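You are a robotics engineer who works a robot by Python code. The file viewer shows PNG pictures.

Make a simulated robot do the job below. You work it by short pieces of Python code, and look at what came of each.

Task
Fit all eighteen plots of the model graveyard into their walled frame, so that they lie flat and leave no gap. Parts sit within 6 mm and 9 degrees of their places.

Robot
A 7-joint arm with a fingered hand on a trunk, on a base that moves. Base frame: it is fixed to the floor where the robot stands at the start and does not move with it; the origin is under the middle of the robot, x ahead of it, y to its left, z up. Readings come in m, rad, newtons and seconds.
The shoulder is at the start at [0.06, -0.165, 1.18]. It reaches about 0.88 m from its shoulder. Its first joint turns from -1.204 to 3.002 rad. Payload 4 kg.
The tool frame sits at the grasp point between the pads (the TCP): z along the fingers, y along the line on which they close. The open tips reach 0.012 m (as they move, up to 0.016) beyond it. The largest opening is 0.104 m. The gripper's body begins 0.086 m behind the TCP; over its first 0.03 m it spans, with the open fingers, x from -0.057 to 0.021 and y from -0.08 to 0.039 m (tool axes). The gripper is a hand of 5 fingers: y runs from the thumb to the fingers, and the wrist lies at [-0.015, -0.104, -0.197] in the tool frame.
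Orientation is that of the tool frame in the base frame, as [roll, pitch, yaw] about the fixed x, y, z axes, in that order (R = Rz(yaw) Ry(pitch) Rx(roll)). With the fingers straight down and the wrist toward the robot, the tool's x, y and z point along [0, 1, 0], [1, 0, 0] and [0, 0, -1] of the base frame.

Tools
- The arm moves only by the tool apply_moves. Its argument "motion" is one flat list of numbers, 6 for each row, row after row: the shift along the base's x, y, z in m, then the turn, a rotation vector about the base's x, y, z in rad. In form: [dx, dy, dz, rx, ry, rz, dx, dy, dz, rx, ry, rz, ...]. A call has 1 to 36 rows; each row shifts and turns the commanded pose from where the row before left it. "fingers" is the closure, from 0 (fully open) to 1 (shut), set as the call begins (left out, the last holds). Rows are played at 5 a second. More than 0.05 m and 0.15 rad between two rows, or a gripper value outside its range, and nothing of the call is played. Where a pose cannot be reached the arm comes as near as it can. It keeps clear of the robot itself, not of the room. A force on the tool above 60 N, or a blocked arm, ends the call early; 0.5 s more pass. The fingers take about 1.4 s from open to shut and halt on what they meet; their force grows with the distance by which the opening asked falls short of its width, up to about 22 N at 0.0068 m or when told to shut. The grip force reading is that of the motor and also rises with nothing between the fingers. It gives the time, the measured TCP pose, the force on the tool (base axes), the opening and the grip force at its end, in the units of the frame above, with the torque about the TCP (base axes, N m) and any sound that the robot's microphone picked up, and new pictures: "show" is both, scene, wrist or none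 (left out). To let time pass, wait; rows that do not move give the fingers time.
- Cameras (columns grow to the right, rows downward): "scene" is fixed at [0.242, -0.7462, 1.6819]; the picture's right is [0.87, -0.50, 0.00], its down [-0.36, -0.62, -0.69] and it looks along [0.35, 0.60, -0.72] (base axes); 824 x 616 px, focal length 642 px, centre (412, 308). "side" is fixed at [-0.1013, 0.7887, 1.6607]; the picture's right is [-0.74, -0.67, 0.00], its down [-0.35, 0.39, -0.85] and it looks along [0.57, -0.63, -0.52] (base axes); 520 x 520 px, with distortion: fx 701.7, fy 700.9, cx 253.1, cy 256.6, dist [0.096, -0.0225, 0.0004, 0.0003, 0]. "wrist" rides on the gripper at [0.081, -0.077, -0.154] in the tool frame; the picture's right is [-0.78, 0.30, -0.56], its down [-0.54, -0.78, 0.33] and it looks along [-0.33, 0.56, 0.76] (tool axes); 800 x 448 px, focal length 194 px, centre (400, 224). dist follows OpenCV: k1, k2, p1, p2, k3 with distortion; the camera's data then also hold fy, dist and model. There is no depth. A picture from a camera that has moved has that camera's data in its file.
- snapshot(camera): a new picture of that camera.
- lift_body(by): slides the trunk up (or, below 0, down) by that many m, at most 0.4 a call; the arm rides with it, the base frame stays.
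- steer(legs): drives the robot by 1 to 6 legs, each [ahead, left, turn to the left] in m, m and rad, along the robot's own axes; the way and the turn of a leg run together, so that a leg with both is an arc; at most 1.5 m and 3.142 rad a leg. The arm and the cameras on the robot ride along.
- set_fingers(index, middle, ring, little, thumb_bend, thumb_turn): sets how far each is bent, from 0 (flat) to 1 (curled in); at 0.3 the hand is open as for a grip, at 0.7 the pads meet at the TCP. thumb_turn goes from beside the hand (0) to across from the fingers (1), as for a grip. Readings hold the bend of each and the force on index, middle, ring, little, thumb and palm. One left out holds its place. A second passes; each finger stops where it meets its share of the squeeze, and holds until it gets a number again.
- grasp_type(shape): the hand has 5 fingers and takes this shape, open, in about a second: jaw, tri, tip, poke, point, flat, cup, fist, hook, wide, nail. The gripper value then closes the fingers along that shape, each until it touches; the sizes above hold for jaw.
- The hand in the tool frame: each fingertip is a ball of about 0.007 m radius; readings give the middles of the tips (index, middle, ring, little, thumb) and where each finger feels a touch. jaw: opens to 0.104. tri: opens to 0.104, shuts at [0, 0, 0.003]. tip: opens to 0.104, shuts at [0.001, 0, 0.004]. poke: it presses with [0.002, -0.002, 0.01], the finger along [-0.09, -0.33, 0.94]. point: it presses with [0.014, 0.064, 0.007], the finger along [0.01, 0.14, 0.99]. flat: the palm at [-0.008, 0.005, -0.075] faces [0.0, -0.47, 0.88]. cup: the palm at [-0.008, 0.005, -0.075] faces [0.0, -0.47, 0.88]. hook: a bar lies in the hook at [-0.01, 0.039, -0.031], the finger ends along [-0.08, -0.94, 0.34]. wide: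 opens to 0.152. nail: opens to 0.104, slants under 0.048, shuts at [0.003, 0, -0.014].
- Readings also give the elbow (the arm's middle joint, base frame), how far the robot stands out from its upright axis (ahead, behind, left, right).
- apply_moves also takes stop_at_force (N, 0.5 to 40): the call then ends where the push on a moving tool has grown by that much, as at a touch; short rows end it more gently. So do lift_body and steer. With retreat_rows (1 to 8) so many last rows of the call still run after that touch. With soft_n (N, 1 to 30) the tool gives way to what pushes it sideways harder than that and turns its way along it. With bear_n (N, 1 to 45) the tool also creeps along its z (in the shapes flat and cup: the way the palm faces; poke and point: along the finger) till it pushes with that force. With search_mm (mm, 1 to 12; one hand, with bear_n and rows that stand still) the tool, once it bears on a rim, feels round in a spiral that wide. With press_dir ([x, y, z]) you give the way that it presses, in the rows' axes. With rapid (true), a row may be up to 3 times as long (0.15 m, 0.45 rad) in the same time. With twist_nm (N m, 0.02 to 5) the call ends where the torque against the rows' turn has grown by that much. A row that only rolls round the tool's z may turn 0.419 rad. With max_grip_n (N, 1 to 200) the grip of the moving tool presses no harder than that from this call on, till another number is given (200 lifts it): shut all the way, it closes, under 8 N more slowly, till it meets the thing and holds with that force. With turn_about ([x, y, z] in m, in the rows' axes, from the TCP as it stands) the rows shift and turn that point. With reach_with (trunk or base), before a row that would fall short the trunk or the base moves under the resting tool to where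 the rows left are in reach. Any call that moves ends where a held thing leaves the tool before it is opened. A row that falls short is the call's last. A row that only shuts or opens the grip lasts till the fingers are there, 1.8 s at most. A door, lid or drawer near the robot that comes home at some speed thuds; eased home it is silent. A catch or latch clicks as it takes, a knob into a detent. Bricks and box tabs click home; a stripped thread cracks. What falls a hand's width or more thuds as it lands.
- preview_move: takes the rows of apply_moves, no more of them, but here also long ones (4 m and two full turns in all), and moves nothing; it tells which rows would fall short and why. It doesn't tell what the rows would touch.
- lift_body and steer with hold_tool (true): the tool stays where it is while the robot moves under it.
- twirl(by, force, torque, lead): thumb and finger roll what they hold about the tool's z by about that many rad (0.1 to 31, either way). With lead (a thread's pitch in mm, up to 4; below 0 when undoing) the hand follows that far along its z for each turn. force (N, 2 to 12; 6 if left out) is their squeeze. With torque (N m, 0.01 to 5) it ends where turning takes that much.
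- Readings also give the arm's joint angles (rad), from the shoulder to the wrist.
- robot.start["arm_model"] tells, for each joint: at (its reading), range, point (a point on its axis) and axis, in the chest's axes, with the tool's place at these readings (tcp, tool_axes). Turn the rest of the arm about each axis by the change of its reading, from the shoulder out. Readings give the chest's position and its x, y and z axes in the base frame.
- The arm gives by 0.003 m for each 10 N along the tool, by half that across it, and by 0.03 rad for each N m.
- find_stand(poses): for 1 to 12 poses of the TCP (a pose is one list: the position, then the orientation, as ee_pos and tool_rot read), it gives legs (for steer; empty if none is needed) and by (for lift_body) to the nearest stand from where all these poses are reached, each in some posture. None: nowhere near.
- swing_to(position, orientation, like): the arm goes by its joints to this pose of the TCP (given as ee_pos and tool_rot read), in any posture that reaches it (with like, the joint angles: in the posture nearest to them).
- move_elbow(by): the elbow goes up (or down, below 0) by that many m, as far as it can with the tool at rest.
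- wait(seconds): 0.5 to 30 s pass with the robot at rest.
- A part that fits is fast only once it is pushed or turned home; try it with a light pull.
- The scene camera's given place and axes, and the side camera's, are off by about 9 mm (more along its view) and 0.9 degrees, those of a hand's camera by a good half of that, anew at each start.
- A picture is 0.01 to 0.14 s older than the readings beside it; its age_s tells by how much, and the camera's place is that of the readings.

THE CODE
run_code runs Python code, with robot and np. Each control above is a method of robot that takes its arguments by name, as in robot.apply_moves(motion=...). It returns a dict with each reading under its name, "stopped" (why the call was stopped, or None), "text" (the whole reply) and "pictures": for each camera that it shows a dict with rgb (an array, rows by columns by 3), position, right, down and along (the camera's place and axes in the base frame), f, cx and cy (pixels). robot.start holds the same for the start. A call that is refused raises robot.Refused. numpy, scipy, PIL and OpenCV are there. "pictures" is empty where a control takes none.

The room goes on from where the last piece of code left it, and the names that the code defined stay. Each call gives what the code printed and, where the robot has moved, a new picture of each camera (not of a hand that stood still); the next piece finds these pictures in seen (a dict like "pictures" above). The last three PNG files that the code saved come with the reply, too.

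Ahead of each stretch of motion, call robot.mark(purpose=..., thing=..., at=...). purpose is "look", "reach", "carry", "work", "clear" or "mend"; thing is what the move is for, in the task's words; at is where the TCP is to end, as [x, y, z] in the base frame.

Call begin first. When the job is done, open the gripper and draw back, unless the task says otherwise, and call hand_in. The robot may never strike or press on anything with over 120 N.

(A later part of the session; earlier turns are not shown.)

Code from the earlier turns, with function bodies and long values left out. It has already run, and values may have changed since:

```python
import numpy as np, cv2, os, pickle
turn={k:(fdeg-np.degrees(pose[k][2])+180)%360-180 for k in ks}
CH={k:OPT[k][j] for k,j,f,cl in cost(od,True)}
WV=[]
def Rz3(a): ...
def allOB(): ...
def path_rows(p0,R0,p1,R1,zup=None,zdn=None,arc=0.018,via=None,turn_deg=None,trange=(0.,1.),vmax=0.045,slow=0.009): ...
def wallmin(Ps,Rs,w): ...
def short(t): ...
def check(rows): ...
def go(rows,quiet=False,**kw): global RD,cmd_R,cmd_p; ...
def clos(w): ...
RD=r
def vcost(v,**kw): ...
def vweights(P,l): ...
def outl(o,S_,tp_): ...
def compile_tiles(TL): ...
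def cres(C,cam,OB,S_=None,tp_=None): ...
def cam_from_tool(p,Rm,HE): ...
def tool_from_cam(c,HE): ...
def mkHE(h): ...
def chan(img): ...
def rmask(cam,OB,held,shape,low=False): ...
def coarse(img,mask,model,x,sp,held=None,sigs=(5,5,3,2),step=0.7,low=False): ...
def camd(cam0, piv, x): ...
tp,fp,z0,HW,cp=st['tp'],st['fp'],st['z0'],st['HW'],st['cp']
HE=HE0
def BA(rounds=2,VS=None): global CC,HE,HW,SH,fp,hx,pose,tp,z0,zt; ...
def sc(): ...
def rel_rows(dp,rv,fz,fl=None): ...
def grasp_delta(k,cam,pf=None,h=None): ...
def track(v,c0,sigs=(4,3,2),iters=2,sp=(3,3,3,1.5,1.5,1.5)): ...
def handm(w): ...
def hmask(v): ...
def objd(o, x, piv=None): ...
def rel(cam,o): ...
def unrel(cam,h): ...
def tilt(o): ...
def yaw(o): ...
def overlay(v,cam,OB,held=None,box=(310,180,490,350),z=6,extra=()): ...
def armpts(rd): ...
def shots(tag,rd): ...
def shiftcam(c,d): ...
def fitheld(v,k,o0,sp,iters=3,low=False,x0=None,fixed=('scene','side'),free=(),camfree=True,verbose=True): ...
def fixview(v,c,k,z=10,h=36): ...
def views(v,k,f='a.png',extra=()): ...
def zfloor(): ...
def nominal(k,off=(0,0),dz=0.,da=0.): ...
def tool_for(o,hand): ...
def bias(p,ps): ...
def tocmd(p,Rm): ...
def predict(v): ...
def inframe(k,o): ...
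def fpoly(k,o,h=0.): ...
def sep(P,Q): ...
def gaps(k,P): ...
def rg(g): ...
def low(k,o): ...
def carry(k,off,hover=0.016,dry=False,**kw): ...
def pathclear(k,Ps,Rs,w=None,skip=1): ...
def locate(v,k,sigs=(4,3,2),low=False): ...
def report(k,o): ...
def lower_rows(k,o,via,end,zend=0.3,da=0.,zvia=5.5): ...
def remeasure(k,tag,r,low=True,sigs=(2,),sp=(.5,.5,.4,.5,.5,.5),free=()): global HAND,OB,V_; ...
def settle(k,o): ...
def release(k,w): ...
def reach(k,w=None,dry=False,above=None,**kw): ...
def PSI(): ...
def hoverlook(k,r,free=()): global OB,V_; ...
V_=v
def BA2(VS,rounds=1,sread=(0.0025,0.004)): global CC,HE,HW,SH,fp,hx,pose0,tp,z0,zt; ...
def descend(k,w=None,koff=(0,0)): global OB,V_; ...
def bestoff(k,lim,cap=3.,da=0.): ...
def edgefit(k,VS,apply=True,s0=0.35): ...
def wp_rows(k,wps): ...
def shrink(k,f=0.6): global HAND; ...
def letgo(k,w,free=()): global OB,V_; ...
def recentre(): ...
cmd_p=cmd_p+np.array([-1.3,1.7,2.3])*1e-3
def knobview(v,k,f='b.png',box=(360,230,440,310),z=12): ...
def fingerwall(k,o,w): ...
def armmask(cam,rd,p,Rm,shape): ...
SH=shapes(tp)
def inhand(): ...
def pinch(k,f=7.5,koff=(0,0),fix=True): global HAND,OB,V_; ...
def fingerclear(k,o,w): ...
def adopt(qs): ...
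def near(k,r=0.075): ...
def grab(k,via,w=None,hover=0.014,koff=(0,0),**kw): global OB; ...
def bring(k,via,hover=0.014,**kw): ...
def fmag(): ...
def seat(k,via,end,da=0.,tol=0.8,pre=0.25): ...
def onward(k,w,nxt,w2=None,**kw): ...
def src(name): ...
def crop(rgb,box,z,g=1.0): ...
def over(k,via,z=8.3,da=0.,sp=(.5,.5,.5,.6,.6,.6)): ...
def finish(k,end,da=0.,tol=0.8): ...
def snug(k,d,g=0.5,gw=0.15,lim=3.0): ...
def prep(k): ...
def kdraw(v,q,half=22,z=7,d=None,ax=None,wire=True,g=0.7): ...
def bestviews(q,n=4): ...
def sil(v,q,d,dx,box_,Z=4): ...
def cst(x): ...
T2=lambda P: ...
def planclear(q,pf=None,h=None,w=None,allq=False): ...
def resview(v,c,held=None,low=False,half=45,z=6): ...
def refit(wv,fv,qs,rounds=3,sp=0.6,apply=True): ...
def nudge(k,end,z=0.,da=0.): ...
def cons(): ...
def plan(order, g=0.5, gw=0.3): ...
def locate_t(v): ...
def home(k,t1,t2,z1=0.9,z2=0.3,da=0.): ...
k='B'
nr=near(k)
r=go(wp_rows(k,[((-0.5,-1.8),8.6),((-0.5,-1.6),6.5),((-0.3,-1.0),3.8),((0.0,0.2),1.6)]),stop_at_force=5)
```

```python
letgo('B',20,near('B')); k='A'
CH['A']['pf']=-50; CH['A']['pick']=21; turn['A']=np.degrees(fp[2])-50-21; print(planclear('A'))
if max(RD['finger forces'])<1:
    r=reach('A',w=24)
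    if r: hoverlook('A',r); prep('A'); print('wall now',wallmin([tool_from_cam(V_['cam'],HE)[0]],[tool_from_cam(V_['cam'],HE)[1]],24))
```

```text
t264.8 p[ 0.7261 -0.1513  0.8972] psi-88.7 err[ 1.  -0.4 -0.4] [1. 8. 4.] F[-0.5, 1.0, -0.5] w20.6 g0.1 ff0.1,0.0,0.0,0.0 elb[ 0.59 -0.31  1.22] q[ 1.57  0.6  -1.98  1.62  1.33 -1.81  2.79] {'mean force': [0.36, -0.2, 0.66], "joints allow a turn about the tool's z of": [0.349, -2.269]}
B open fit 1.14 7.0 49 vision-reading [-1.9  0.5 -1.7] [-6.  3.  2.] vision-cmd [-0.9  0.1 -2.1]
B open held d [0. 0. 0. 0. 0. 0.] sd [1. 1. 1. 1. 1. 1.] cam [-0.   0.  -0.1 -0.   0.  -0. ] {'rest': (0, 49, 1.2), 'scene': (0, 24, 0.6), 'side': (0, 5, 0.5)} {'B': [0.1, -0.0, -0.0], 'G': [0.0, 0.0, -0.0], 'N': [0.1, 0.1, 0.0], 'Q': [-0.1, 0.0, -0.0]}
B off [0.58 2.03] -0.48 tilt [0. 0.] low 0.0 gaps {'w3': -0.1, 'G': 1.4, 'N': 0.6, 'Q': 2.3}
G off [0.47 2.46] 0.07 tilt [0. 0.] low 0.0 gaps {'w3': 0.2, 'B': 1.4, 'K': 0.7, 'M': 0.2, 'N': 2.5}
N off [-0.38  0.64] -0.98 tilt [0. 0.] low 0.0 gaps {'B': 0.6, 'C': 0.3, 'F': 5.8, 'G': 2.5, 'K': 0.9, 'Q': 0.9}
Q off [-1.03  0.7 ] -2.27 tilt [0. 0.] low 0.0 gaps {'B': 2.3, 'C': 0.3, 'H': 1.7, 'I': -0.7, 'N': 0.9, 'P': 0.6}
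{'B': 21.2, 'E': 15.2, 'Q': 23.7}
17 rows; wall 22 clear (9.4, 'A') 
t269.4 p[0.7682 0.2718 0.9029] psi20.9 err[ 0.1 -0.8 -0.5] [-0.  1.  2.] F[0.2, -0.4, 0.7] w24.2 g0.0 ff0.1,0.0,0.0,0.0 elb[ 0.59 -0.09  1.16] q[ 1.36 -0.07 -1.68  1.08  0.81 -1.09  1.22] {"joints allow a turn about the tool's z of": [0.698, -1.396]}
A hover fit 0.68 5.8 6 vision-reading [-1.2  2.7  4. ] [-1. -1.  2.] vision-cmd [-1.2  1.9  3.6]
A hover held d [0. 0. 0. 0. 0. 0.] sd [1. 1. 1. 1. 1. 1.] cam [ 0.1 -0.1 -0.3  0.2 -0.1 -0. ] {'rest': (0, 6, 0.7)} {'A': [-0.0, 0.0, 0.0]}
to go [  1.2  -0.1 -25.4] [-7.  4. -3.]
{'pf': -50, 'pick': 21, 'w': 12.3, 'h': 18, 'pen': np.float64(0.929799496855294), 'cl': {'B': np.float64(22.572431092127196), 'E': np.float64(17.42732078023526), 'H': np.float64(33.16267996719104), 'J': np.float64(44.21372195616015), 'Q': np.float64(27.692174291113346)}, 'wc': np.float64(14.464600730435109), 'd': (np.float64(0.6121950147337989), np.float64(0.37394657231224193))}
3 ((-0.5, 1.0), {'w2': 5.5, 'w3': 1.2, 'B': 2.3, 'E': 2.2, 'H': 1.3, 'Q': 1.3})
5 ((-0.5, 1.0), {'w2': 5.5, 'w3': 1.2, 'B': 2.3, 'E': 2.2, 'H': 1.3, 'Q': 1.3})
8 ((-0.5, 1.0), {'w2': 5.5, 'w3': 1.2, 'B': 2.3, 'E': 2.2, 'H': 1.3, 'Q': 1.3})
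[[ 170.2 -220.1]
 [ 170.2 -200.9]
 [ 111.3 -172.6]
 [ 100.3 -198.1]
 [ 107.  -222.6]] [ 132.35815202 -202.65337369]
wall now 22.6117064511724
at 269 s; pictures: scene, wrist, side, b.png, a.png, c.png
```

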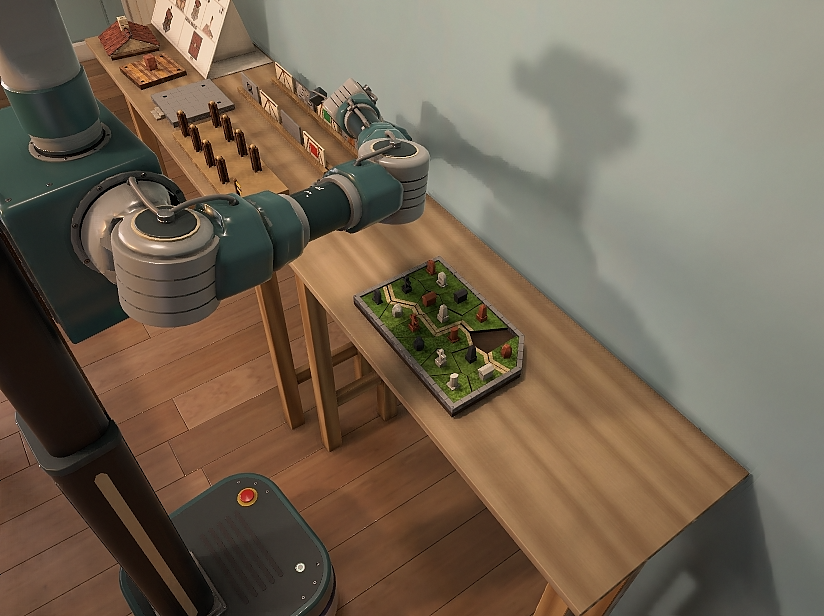

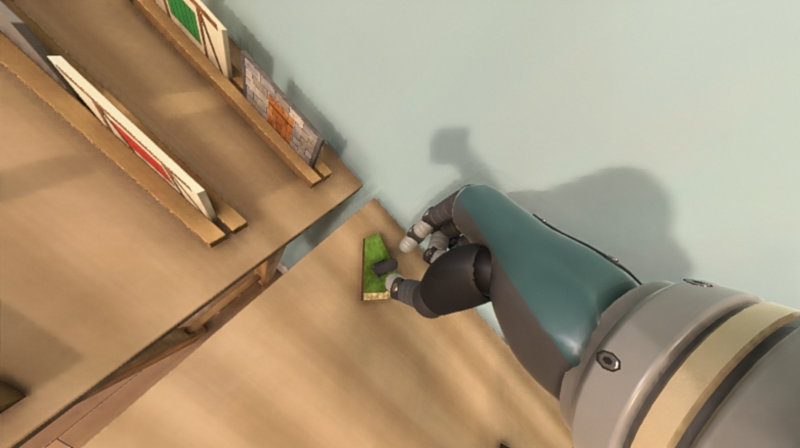

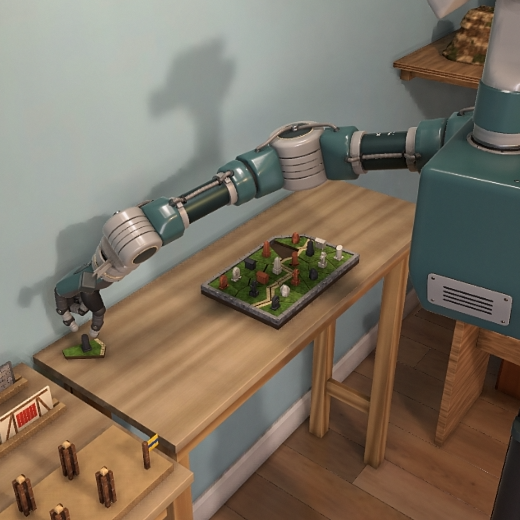

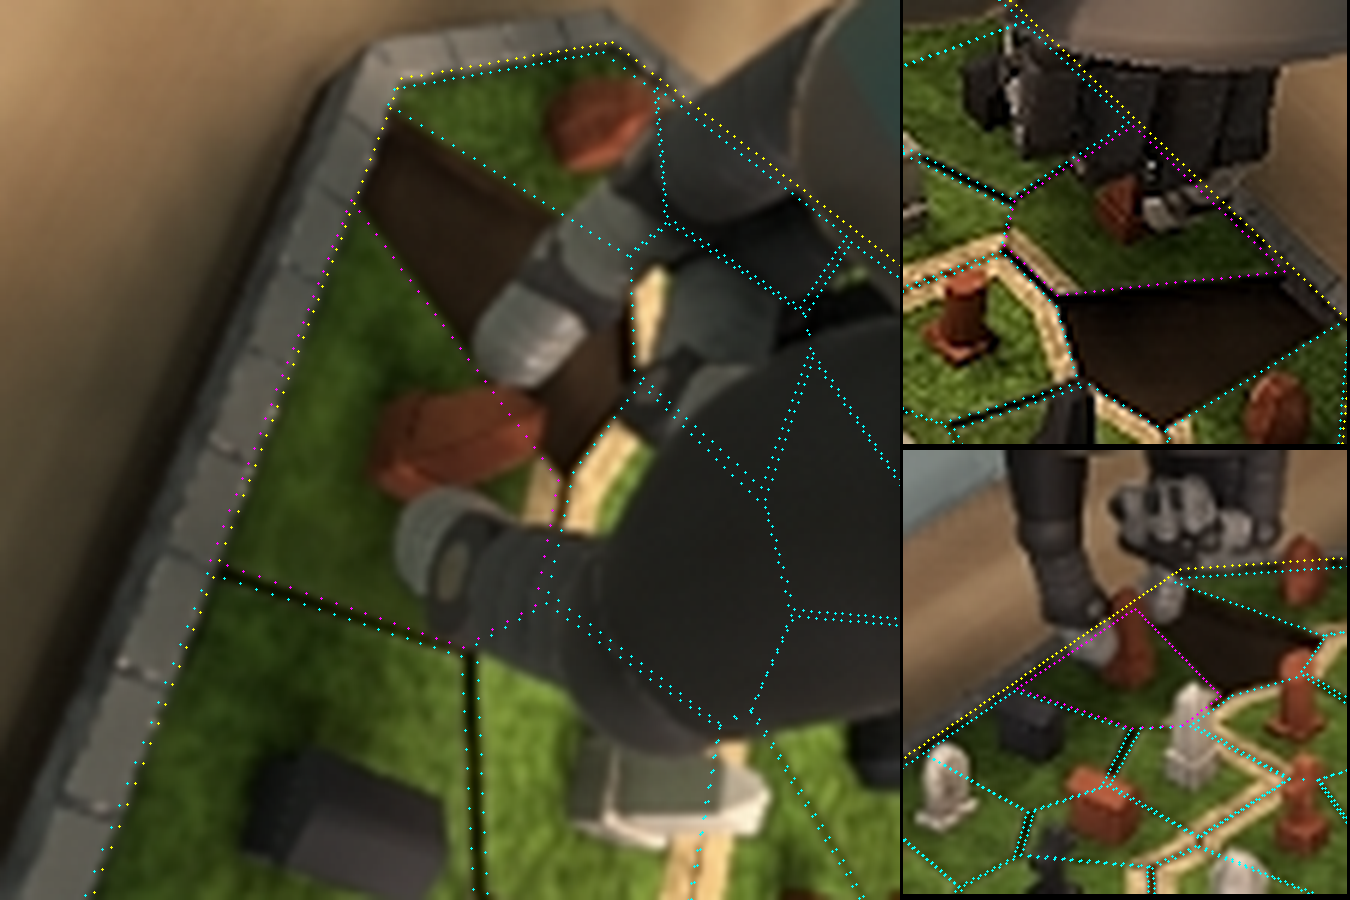

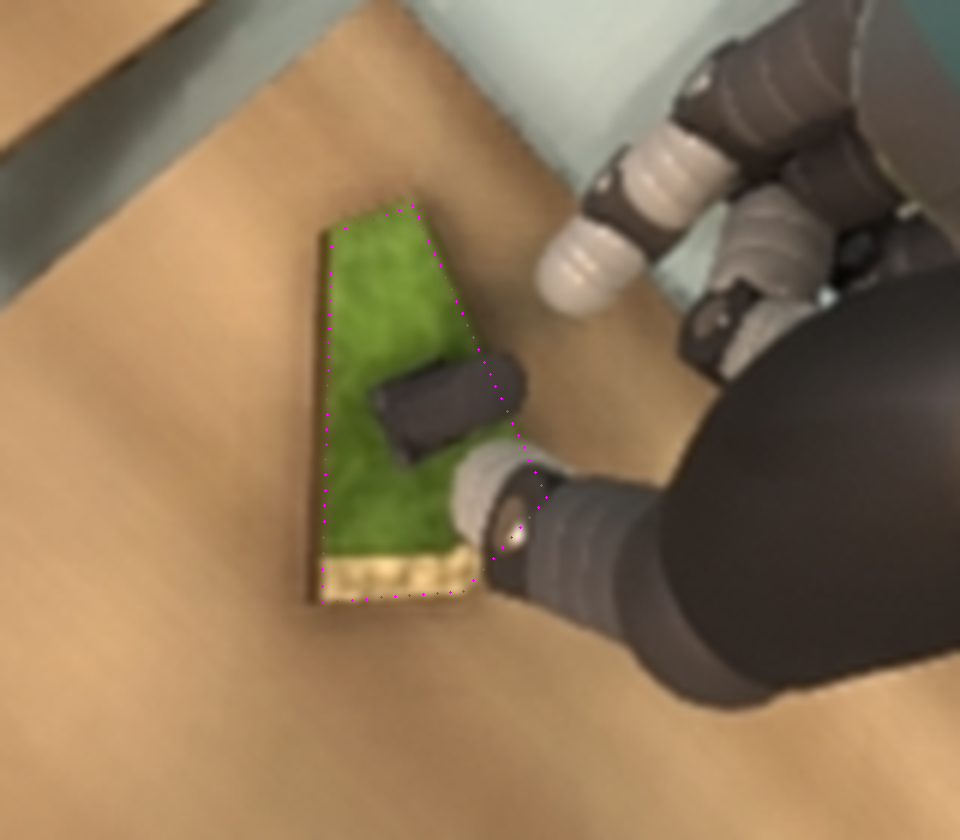

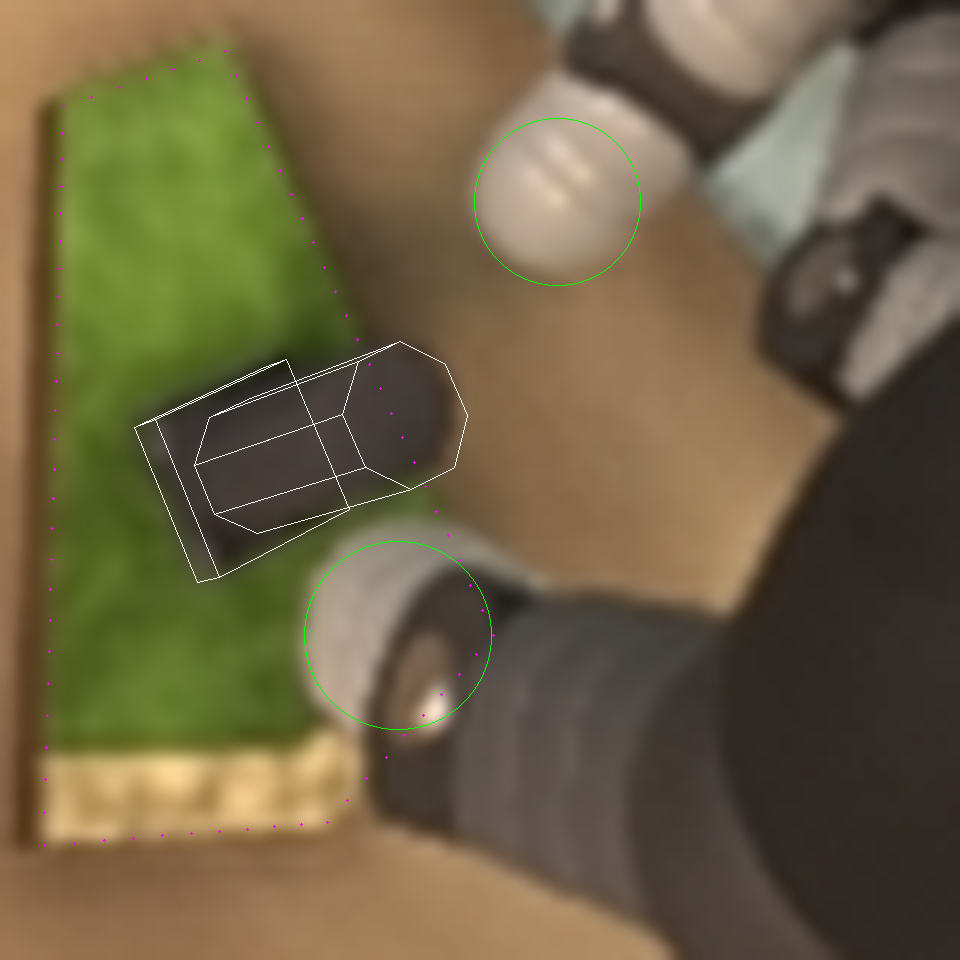

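```python
import inspect
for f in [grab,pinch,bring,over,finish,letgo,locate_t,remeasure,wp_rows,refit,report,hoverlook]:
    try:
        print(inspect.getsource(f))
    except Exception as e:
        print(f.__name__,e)
print([v['tag'] for v in WV][-8:])
```

```text
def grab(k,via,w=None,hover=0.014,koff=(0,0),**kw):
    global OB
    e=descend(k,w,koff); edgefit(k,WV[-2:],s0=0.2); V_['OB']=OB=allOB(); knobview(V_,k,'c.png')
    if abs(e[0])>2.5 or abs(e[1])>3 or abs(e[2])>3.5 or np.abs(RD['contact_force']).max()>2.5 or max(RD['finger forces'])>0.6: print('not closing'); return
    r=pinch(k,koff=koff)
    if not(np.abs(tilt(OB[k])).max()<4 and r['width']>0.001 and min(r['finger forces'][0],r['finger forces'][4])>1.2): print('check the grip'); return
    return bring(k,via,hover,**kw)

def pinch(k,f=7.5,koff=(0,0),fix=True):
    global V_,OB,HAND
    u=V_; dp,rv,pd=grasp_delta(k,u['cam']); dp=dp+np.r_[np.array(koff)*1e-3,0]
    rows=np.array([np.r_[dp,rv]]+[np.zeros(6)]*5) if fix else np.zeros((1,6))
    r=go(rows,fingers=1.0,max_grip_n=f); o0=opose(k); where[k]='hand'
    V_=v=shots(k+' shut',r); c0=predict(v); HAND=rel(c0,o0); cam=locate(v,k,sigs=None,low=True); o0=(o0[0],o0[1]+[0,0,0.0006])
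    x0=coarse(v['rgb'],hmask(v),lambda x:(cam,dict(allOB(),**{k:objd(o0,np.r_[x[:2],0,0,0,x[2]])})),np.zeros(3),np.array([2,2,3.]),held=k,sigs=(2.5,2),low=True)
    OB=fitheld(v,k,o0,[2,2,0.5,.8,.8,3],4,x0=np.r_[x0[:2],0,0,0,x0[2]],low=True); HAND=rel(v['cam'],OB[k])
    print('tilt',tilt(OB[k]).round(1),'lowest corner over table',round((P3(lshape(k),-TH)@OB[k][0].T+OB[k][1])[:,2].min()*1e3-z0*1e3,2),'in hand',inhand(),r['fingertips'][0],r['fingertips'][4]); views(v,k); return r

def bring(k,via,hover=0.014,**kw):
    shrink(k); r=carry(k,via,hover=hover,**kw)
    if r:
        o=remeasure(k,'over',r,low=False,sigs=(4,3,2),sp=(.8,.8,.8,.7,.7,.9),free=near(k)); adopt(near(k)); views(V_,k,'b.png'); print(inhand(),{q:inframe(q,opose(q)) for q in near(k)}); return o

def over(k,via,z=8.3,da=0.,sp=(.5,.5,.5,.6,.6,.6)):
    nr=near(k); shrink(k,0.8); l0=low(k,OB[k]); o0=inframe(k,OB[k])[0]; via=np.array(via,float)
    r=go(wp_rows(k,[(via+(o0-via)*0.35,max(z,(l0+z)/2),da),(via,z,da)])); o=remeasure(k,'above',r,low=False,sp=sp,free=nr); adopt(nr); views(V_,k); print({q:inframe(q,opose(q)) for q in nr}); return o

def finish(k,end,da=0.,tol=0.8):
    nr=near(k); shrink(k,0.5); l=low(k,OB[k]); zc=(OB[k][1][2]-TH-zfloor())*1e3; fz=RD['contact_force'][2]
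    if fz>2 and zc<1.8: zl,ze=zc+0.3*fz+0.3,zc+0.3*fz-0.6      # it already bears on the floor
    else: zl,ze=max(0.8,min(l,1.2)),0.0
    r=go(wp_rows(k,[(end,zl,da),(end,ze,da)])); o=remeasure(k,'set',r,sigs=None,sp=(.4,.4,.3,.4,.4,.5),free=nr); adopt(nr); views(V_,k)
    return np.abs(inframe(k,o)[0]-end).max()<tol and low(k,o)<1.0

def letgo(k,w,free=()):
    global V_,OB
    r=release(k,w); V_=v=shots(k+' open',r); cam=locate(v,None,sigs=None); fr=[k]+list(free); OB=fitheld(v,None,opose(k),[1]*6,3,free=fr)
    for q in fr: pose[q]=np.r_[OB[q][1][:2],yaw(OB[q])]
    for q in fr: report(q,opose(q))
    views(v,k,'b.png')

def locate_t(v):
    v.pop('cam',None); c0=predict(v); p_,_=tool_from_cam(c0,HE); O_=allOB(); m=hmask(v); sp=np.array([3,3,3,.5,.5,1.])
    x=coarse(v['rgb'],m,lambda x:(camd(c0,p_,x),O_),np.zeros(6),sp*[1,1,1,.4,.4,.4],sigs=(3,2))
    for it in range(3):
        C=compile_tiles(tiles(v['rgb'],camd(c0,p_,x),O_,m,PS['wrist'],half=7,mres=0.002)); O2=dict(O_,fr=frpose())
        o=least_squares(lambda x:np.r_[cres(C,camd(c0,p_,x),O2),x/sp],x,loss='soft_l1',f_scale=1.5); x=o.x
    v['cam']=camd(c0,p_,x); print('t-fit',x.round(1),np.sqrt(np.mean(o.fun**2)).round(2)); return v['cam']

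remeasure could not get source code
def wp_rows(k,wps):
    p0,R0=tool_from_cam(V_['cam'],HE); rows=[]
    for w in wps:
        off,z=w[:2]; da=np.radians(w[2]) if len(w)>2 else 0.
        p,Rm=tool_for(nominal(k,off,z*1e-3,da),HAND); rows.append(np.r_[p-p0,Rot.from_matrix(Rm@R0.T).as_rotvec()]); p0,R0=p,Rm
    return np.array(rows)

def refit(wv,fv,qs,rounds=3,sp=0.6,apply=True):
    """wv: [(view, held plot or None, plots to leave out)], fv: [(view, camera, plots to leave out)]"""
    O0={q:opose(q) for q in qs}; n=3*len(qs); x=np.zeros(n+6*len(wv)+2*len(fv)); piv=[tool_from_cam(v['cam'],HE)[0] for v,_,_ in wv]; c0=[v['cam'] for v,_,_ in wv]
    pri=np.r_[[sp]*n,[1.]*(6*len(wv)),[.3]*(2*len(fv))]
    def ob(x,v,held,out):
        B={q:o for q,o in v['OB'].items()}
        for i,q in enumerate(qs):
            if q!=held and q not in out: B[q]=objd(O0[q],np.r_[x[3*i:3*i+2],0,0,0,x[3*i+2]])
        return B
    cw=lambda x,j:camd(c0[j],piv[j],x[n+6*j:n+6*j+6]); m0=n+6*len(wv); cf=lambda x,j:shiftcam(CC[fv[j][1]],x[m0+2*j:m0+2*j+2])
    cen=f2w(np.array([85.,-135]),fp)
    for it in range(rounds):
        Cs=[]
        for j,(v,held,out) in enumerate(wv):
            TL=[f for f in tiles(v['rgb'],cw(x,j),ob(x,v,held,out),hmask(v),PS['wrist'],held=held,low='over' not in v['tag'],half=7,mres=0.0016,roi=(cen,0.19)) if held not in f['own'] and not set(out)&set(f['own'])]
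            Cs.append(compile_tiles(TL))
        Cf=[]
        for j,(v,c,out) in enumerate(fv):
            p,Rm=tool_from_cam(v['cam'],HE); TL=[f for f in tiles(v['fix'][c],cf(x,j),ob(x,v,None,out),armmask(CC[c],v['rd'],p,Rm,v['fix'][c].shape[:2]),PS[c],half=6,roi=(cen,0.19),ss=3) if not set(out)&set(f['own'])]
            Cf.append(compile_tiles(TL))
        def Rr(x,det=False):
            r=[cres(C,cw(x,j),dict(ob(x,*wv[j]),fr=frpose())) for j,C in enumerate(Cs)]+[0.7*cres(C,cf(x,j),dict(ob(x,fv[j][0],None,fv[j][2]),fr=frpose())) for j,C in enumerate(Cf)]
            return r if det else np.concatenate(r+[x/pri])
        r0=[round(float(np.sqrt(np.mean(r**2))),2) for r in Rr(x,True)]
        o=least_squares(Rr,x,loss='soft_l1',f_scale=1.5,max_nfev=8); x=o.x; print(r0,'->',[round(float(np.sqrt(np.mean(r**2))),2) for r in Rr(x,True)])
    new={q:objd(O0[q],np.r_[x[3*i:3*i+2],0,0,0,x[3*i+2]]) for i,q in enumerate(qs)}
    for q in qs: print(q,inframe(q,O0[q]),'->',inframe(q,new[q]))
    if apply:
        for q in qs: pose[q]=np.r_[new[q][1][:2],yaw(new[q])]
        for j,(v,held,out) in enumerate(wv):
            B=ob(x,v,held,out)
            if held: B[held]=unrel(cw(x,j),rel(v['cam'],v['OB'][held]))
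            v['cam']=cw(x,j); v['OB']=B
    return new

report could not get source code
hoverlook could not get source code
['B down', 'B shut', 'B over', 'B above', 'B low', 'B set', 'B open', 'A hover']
at 269 s; pictures: none, as the robot has not moved
```

```python
tg={v['tag']:v for v in WV}
refit([(tg['B open'],None,[])],[(tg['A hover'],'scene',[]),(tg['A hover'],'side',[])],list('BEGHNQJ'),rounds=3,sp=0.5)
print(bestoff('A'))
import subprocess
print(subprocess.run("grep -n -A14 -E 'def (descend|grasp_delta|hoverlook|remeasure|edgefit|carry)\\(' /workdir/runs/start0/lib*.py | tail -150",shell=True,capture_output=True,text=True).stdout)
```

```text
[1.26, 0.68, 0.72] -> [1.26, 0.53, 0.69]
[1.26, 0.53, 0.67] -> [1.26, 0.52, 0.67]
[1.25, 0.51, 0.67] -> [1.24, 0.52, 0.67]
B (array([0.58, 2.03]), -0.48) -> (array([0.66, 1.82]), -0.87)
E (array([-0.  ,  0.11]), -0.04) -> (array([0.17, 0.02]), -0.27)
G (array([0.47, 2.46]), 0.07) -> (array([0.54, 2.44]), 0.1)
H (array([-0.04, -0.99]), -0.0) -> (array([-0.47, -0.99]), 0.34)
N (array([-0.38,  0.64]), -0.98) -> (array([-0.42,  0.61]), -0.95)
Q (array([-1.03,  0.7 ]), -2.27) -> (array([-1.13,  0.64]), -1.99)
J (array([ 0.92, -1.01]), -0.44) -> (array([ 0.76, -0.85]), -0.17)
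Traceback (most recent call last):
  File "code134", line 3, in <module>
    print(bestoff('A'))
          ~~~~~~~^^^^^
TypeError: bestoff() missing 1 required positional argument: 'lim'
at 269 s; pictures: none, as the robot has not moved
```

```python
import subprocess
print(subprocess.run("grep -h -A9 -E 'def (descend|grasp_delta|hoverlook|remeasure|edgefit|carry|bestoff|rg|gaps|release|snug|nudge|home)\\(' /workdir/runs/start0/lib*.py | tail -220",shell=True,capture_output=True,text=True).stdout)
```

```text
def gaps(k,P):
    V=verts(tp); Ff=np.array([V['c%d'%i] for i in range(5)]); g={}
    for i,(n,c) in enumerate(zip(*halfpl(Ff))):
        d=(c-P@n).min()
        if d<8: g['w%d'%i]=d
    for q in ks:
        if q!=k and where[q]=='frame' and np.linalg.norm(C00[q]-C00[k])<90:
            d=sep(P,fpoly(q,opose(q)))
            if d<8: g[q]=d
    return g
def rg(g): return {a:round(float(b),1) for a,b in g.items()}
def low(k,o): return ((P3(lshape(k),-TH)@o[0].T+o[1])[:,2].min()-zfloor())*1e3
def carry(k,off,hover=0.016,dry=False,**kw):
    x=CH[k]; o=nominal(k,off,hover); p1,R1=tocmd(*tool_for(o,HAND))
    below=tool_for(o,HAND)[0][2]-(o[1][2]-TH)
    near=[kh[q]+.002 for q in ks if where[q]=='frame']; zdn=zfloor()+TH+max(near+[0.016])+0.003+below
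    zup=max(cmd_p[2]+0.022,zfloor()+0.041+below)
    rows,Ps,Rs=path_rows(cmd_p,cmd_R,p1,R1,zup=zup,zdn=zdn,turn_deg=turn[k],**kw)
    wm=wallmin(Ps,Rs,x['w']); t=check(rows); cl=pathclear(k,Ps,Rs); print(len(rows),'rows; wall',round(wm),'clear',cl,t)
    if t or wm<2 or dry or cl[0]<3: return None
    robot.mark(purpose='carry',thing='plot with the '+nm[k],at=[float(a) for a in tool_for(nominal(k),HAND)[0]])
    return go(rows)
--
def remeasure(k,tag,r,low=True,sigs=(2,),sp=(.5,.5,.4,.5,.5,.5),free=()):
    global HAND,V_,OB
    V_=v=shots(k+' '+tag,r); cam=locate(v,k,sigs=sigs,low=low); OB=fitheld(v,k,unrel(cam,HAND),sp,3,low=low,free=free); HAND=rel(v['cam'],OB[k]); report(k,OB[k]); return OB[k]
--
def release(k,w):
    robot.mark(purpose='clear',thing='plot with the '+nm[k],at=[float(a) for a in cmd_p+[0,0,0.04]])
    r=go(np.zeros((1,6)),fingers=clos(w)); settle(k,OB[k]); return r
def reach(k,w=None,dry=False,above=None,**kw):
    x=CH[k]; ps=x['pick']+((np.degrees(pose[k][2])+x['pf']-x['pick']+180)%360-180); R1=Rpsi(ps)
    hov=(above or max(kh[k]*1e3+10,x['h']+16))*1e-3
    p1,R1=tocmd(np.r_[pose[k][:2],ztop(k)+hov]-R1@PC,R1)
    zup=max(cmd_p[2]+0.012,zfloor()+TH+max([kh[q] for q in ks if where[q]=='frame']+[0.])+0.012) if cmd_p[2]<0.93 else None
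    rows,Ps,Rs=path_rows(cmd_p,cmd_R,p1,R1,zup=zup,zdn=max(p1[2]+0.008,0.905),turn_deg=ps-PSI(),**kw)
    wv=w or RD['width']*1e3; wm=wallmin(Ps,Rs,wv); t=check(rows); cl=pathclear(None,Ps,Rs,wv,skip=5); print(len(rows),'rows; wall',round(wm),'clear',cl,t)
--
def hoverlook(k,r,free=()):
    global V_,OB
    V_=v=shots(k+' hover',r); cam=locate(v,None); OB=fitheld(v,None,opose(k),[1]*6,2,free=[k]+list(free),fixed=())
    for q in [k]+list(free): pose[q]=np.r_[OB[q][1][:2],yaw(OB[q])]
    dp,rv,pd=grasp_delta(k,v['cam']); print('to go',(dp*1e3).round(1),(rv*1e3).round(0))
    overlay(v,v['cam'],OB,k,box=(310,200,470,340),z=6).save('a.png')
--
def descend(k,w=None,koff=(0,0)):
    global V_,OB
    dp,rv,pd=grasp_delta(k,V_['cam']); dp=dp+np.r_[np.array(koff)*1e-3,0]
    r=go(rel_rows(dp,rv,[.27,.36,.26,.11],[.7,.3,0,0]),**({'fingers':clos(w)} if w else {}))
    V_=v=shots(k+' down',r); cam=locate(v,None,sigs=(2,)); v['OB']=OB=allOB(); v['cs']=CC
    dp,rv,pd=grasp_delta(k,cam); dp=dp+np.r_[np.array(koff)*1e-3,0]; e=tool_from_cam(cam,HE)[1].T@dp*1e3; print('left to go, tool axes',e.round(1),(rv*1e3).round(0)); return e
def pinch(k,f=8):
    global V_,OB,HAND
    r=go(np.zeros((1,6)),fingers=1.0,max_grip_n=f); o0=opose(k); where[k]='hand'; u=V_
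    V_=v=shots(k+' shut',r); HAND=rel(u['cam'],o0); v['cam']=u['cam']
at 269 s; pictures: none, as the robot has not moved
```

```python
print(k,V_['tag'],cmd_p,RD['ee_pos'])
old=V_['cam']; print(tool_from_cam(old,HE)[0])
cam=locate_t(V_); print(tool_from_cam(cam,HE)[0])
dp,rv,pd=grasp_delta(k,cam); print('to go',(dp*1e3).round(1),(rv*1e3).round(0))
OB=allOB(); V_['OB']=OB
overlay(V_,cam,OB,k,box=(310,200,470,340),z=6).save('a.png')
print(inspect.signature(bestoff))
print(rg(gaps('A',fpoly('A',nominal('A',(-0.5,1.0))))))
```

```text
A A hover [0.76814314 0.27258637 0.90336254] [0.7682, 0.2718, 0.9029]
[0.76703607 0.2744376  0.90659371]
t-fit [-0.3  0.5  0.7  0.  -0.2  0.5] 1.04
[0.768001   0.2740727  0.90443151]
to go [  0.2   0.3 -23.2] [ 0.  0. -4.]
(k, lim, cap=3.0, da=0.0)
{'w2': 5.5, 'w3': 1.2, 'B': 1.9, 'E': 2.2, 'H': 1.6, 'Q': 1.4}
at 269 s; pictures: a.png
```

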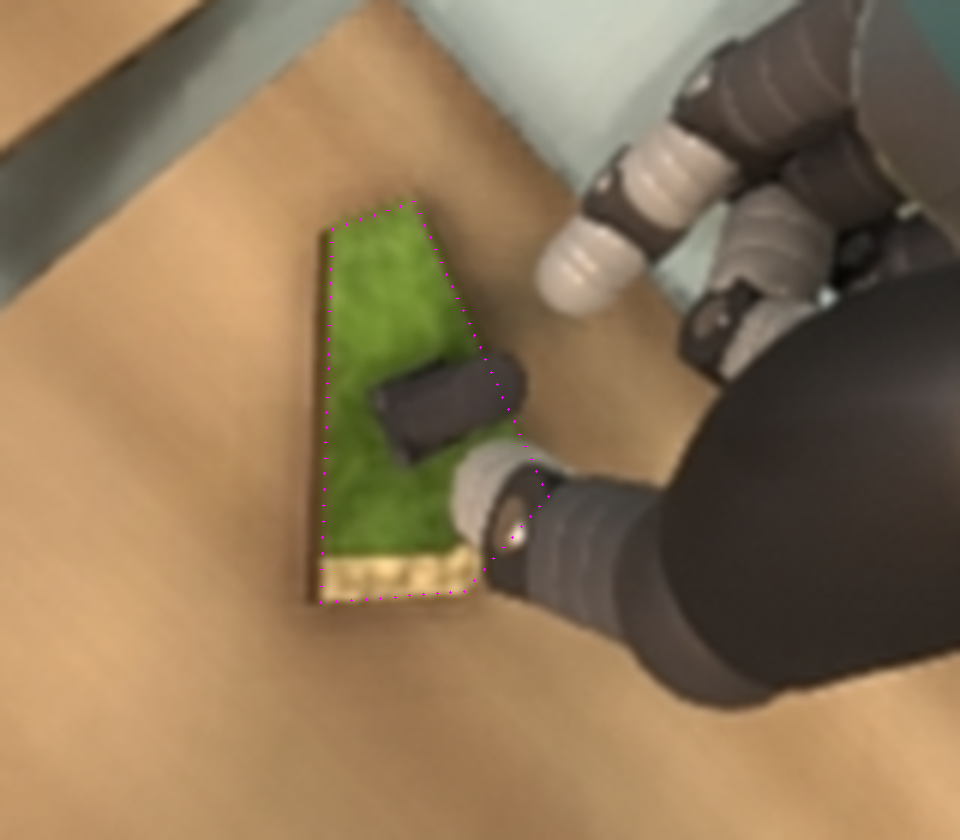

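```python
e=descend('A')
cam=locate_t(V_); dp,rv,pd=grasp_delta(k,cam); print('t-fit: to go',(tool_from_cam(cam,HE)[1].T@dp*1e3).round(1),(rv*1e3).round(0))
V_['OB']=OB=allOB(); knobview(V_,k,'c.png'); print(RD['contact_force'],RD['finger forces'],RD['ee_pos'],cmd_p)
```

```text
t270.7 p[0.768  0.2718 0.8783] psi20.9 err[-0.4 -1.1 -1.9] [-1.  1.  5.] F[-0.1, 0.5, 0.2] w24.2 g0.1 ff0.0,0.0,0.0,0.0 elb[ 0.58 -0.08  1.14] q[ 1.29 -0.08 -1.63  1.03  0.74 -1.08  1.19] {"joints allow a turn about the tool's z of": [0.698, -1.396]}
A down fit 0.68 5.5 5 vision-reading [-1.2  3.8  5.1] [-9.  2. -6.] vision-cmd [-1.6  2.7  3.3]
left to go, tool axes [-1.6  0.9  2.2] [3. 1. 5.]
t-fit [ 0.6  0.2 -0.3  0.  -0.2 -0.8] 0.84
t-fit: to go [ 0.1 -0.2 -1.7] [0. 1. 0.]
[-0.1, 0.5, 0.2] [0.0, 0.0, 0.0, 0.0, 0.0, 0.1] [0.768, 0.2718, 0.8783] [0.76835238 0.2728717  0.88015344]
at 271 s; pictures: scene, wrist, side, c.png
```

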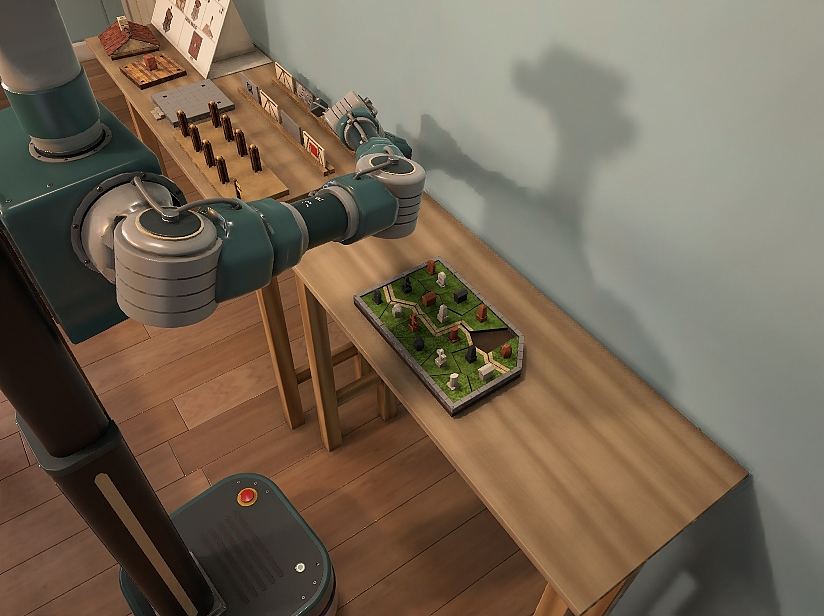

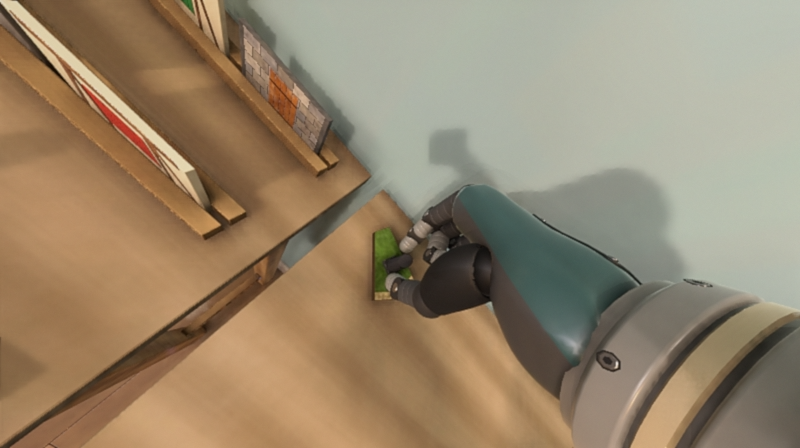

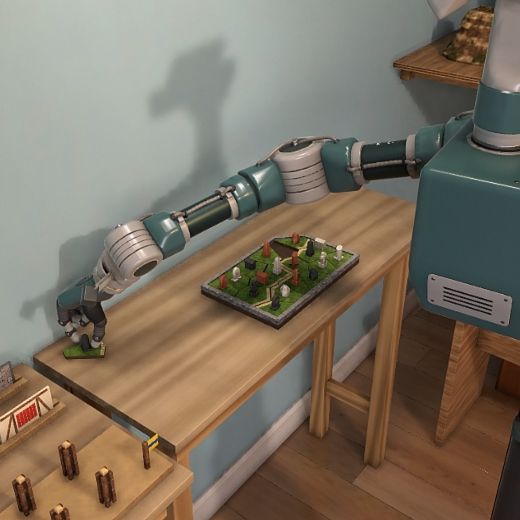

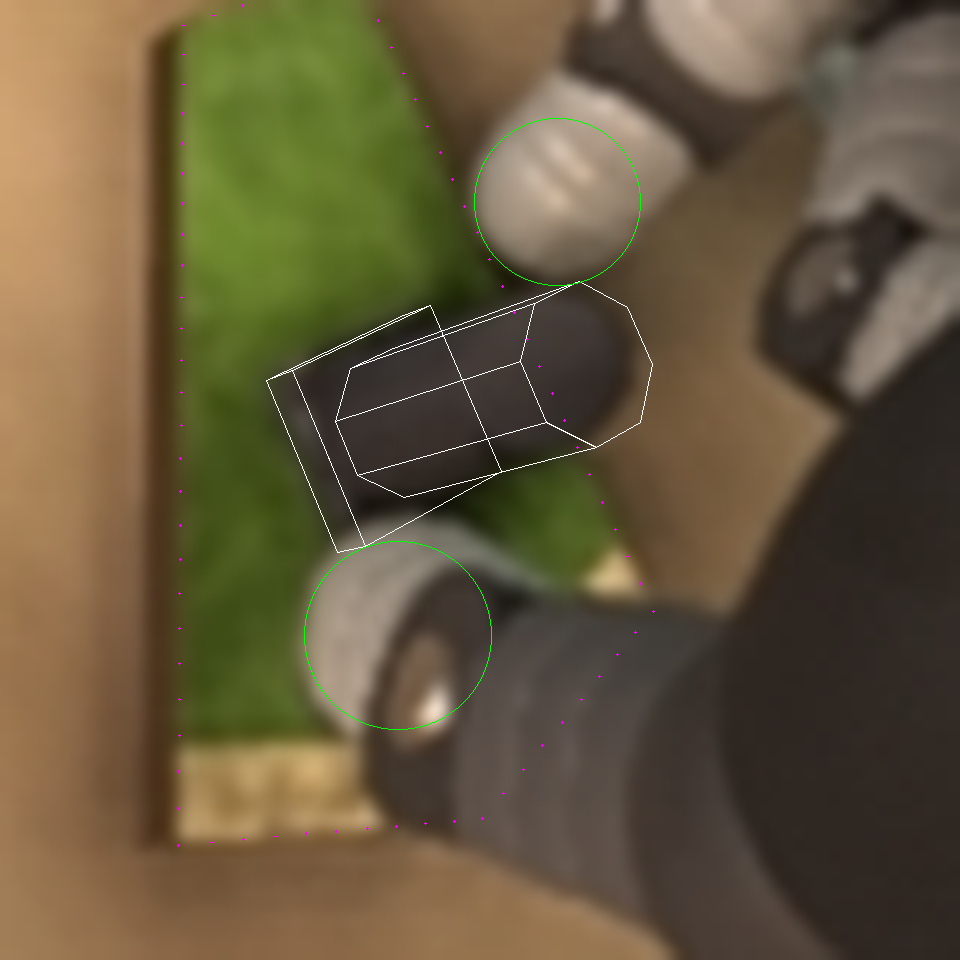

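```python
r=pinch('A',fix=False)
print(r['width'],r['finger forces'])
```

```text
t272.2 p[0.7678 0.2721 0.8782] psi20.9 err[-0.6 -0.8 -2. ] [-1.  1.  5.] F[0.6, 0.2, 0.7] w8.4 g7.3 ff7.0,0.1,0.1,7.0 elb[ 0.58 -0.08  1.14] q[ 1.29 -0.08 -1.63  1.03  0.74 -1.08  1.19] {'mean force': [-0.28, 0.01, 0.18], 'touch': [[0.0001, 0.0077, 0.0044], None, None, None, [0.0015, -0.0041, 0.0033]], "joints allow a turn about the tool's z of": [0.698, -1.396]}
A shut no landmarks
A shut held d [ 0.56  1.2   0.12  0.65  1.79 -2.54] sd [0.68 0.56 0.44 0.32 0.29 0.21] cam [-0.3  0.1 -1.  -0.5 -0.4  0.3] {'held': (10, 10, 0.8), 'side': (6, 6, 0.9)} {}
tilt [ 3.4 -1.4] lowest corner over table -0.48 in hand [ 0.9  1.  17.4] [0.0007, 0.0121, 0.0038] [-0.0005, -0.01, 0.0021]
0.0084 [7.0, 0.1, 0.1, 0.1, 7.0, 0.1]
at 272 s; pictures: scene, wrist, side, a.png
```

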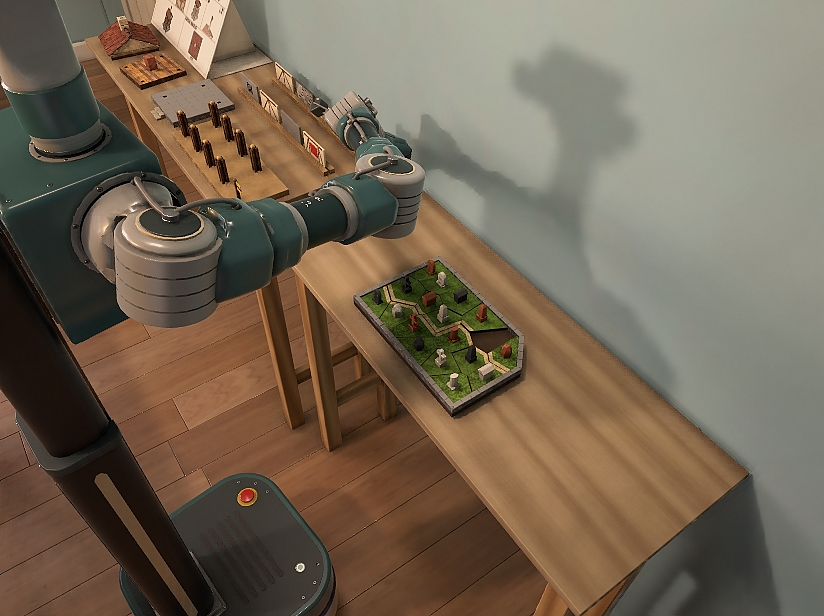

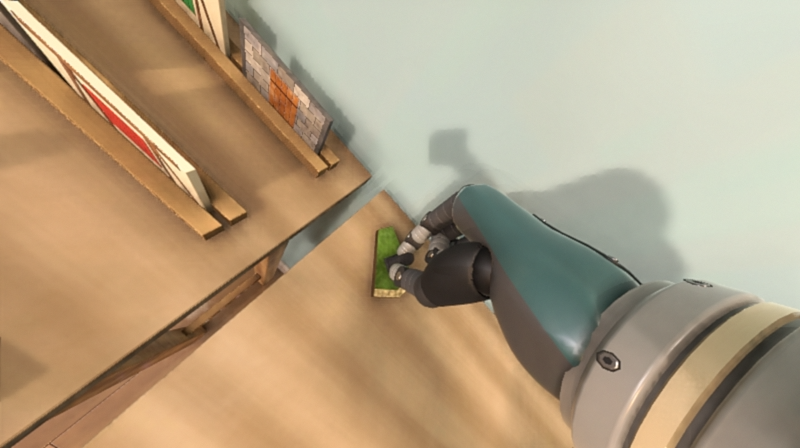

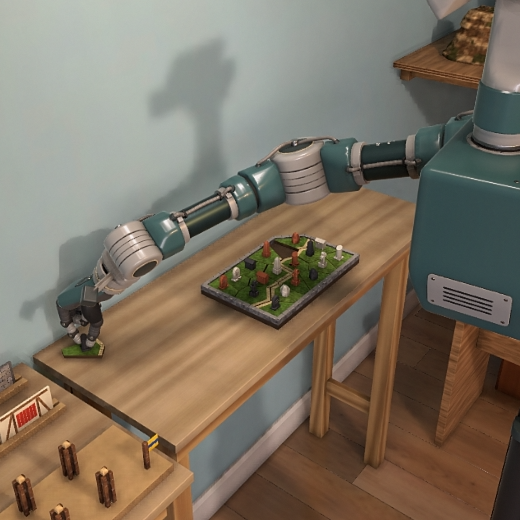

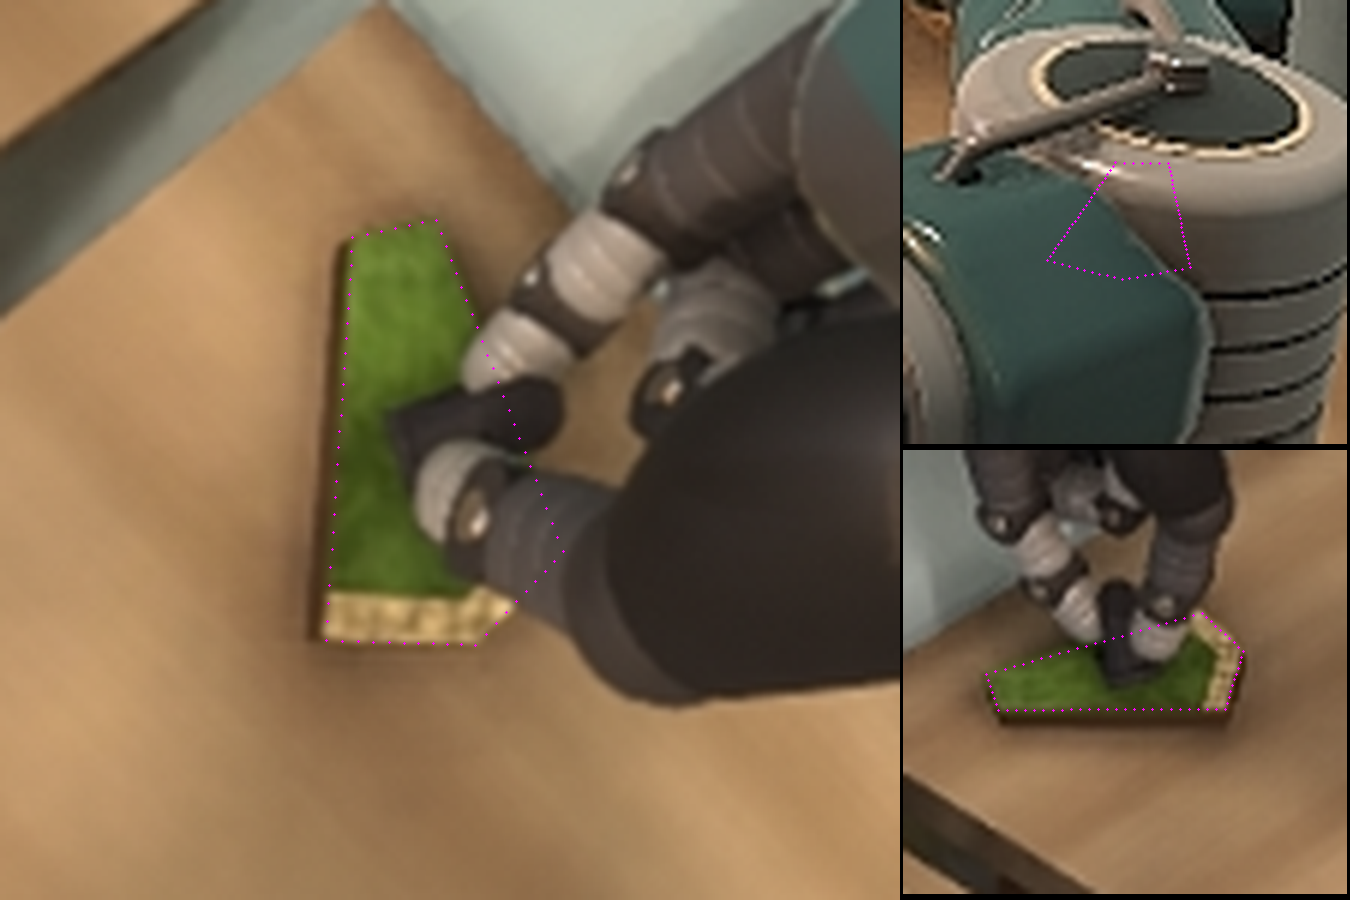

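```python
o=bring('A',(-1.5,1.0),0.015)
```

```text
16 rows; wall 22 clear (13.4, 'E') 
t276.6 p[ 0.7121 -0.1959  0.9026] psi-40.0 err[-1.5 -2.2 -1.7] [-5.  9.  9.] F[0.6, -0.3, -0.2] w8.0 g7.1 ff6.9,0.0,0.1,6.9 elb[ 0.51 -0.42  1.17] q[ 1.24  0.99 -1.6   2.05  0.66 -1.7   1.99] {'touch': [[0.0003, 0.007, 0.0042], None, None, None, [0.001, -0.0045, 0.0032]], "joints allow a turn about the tool's z of": [1.222, -4.538]}
A over fit 1.41 6.5 77 vision-reading [-0.   0.2  0. ] [-4.  1.  0.] vision-cmd [-1.5 -2.  -1.6]
A over held d [-0.48  1.03  0.17  0.47  0.9  -0.89] sd [0.09 0.31 0.44 0.37 0.28 0.18] cam [ 0.1 -0.  -0.4  0.4  0.7  0. ] {'held': (10, 10, 1.1), 'rest': (0, 77, 1.4), 'side': (1, 4, 0.6)} {'B': [-0.2, 0.2, 0.1], 'E': [-0.2, 0.1, 0.1], 'H': [0.1, 0.1, 0.0], 'Q': [0.3, 0.5, 0.6]}
A off [-3.88  0.63] -1.16 tilt [ 2.3 -0.5] low 11.68 gaps {'w2': 7.6, 'w3': 4.9, 'B': 4.1, 'E': 1.5, 'H': -2.2, 'Q': -1.3}
[ 1.3 -0.  16.8] {'B': (array([0.47, 2.  ]), -0.73), 'E': (array([0.01, 0.13]), -0.02), 'H': (array([-0.4 , -0.87]), 0.35), 'Q': (array([-0.83,  1.1 ]), -0.9)}
at 277 s; pictures: scene, wrist, side, b.png
```

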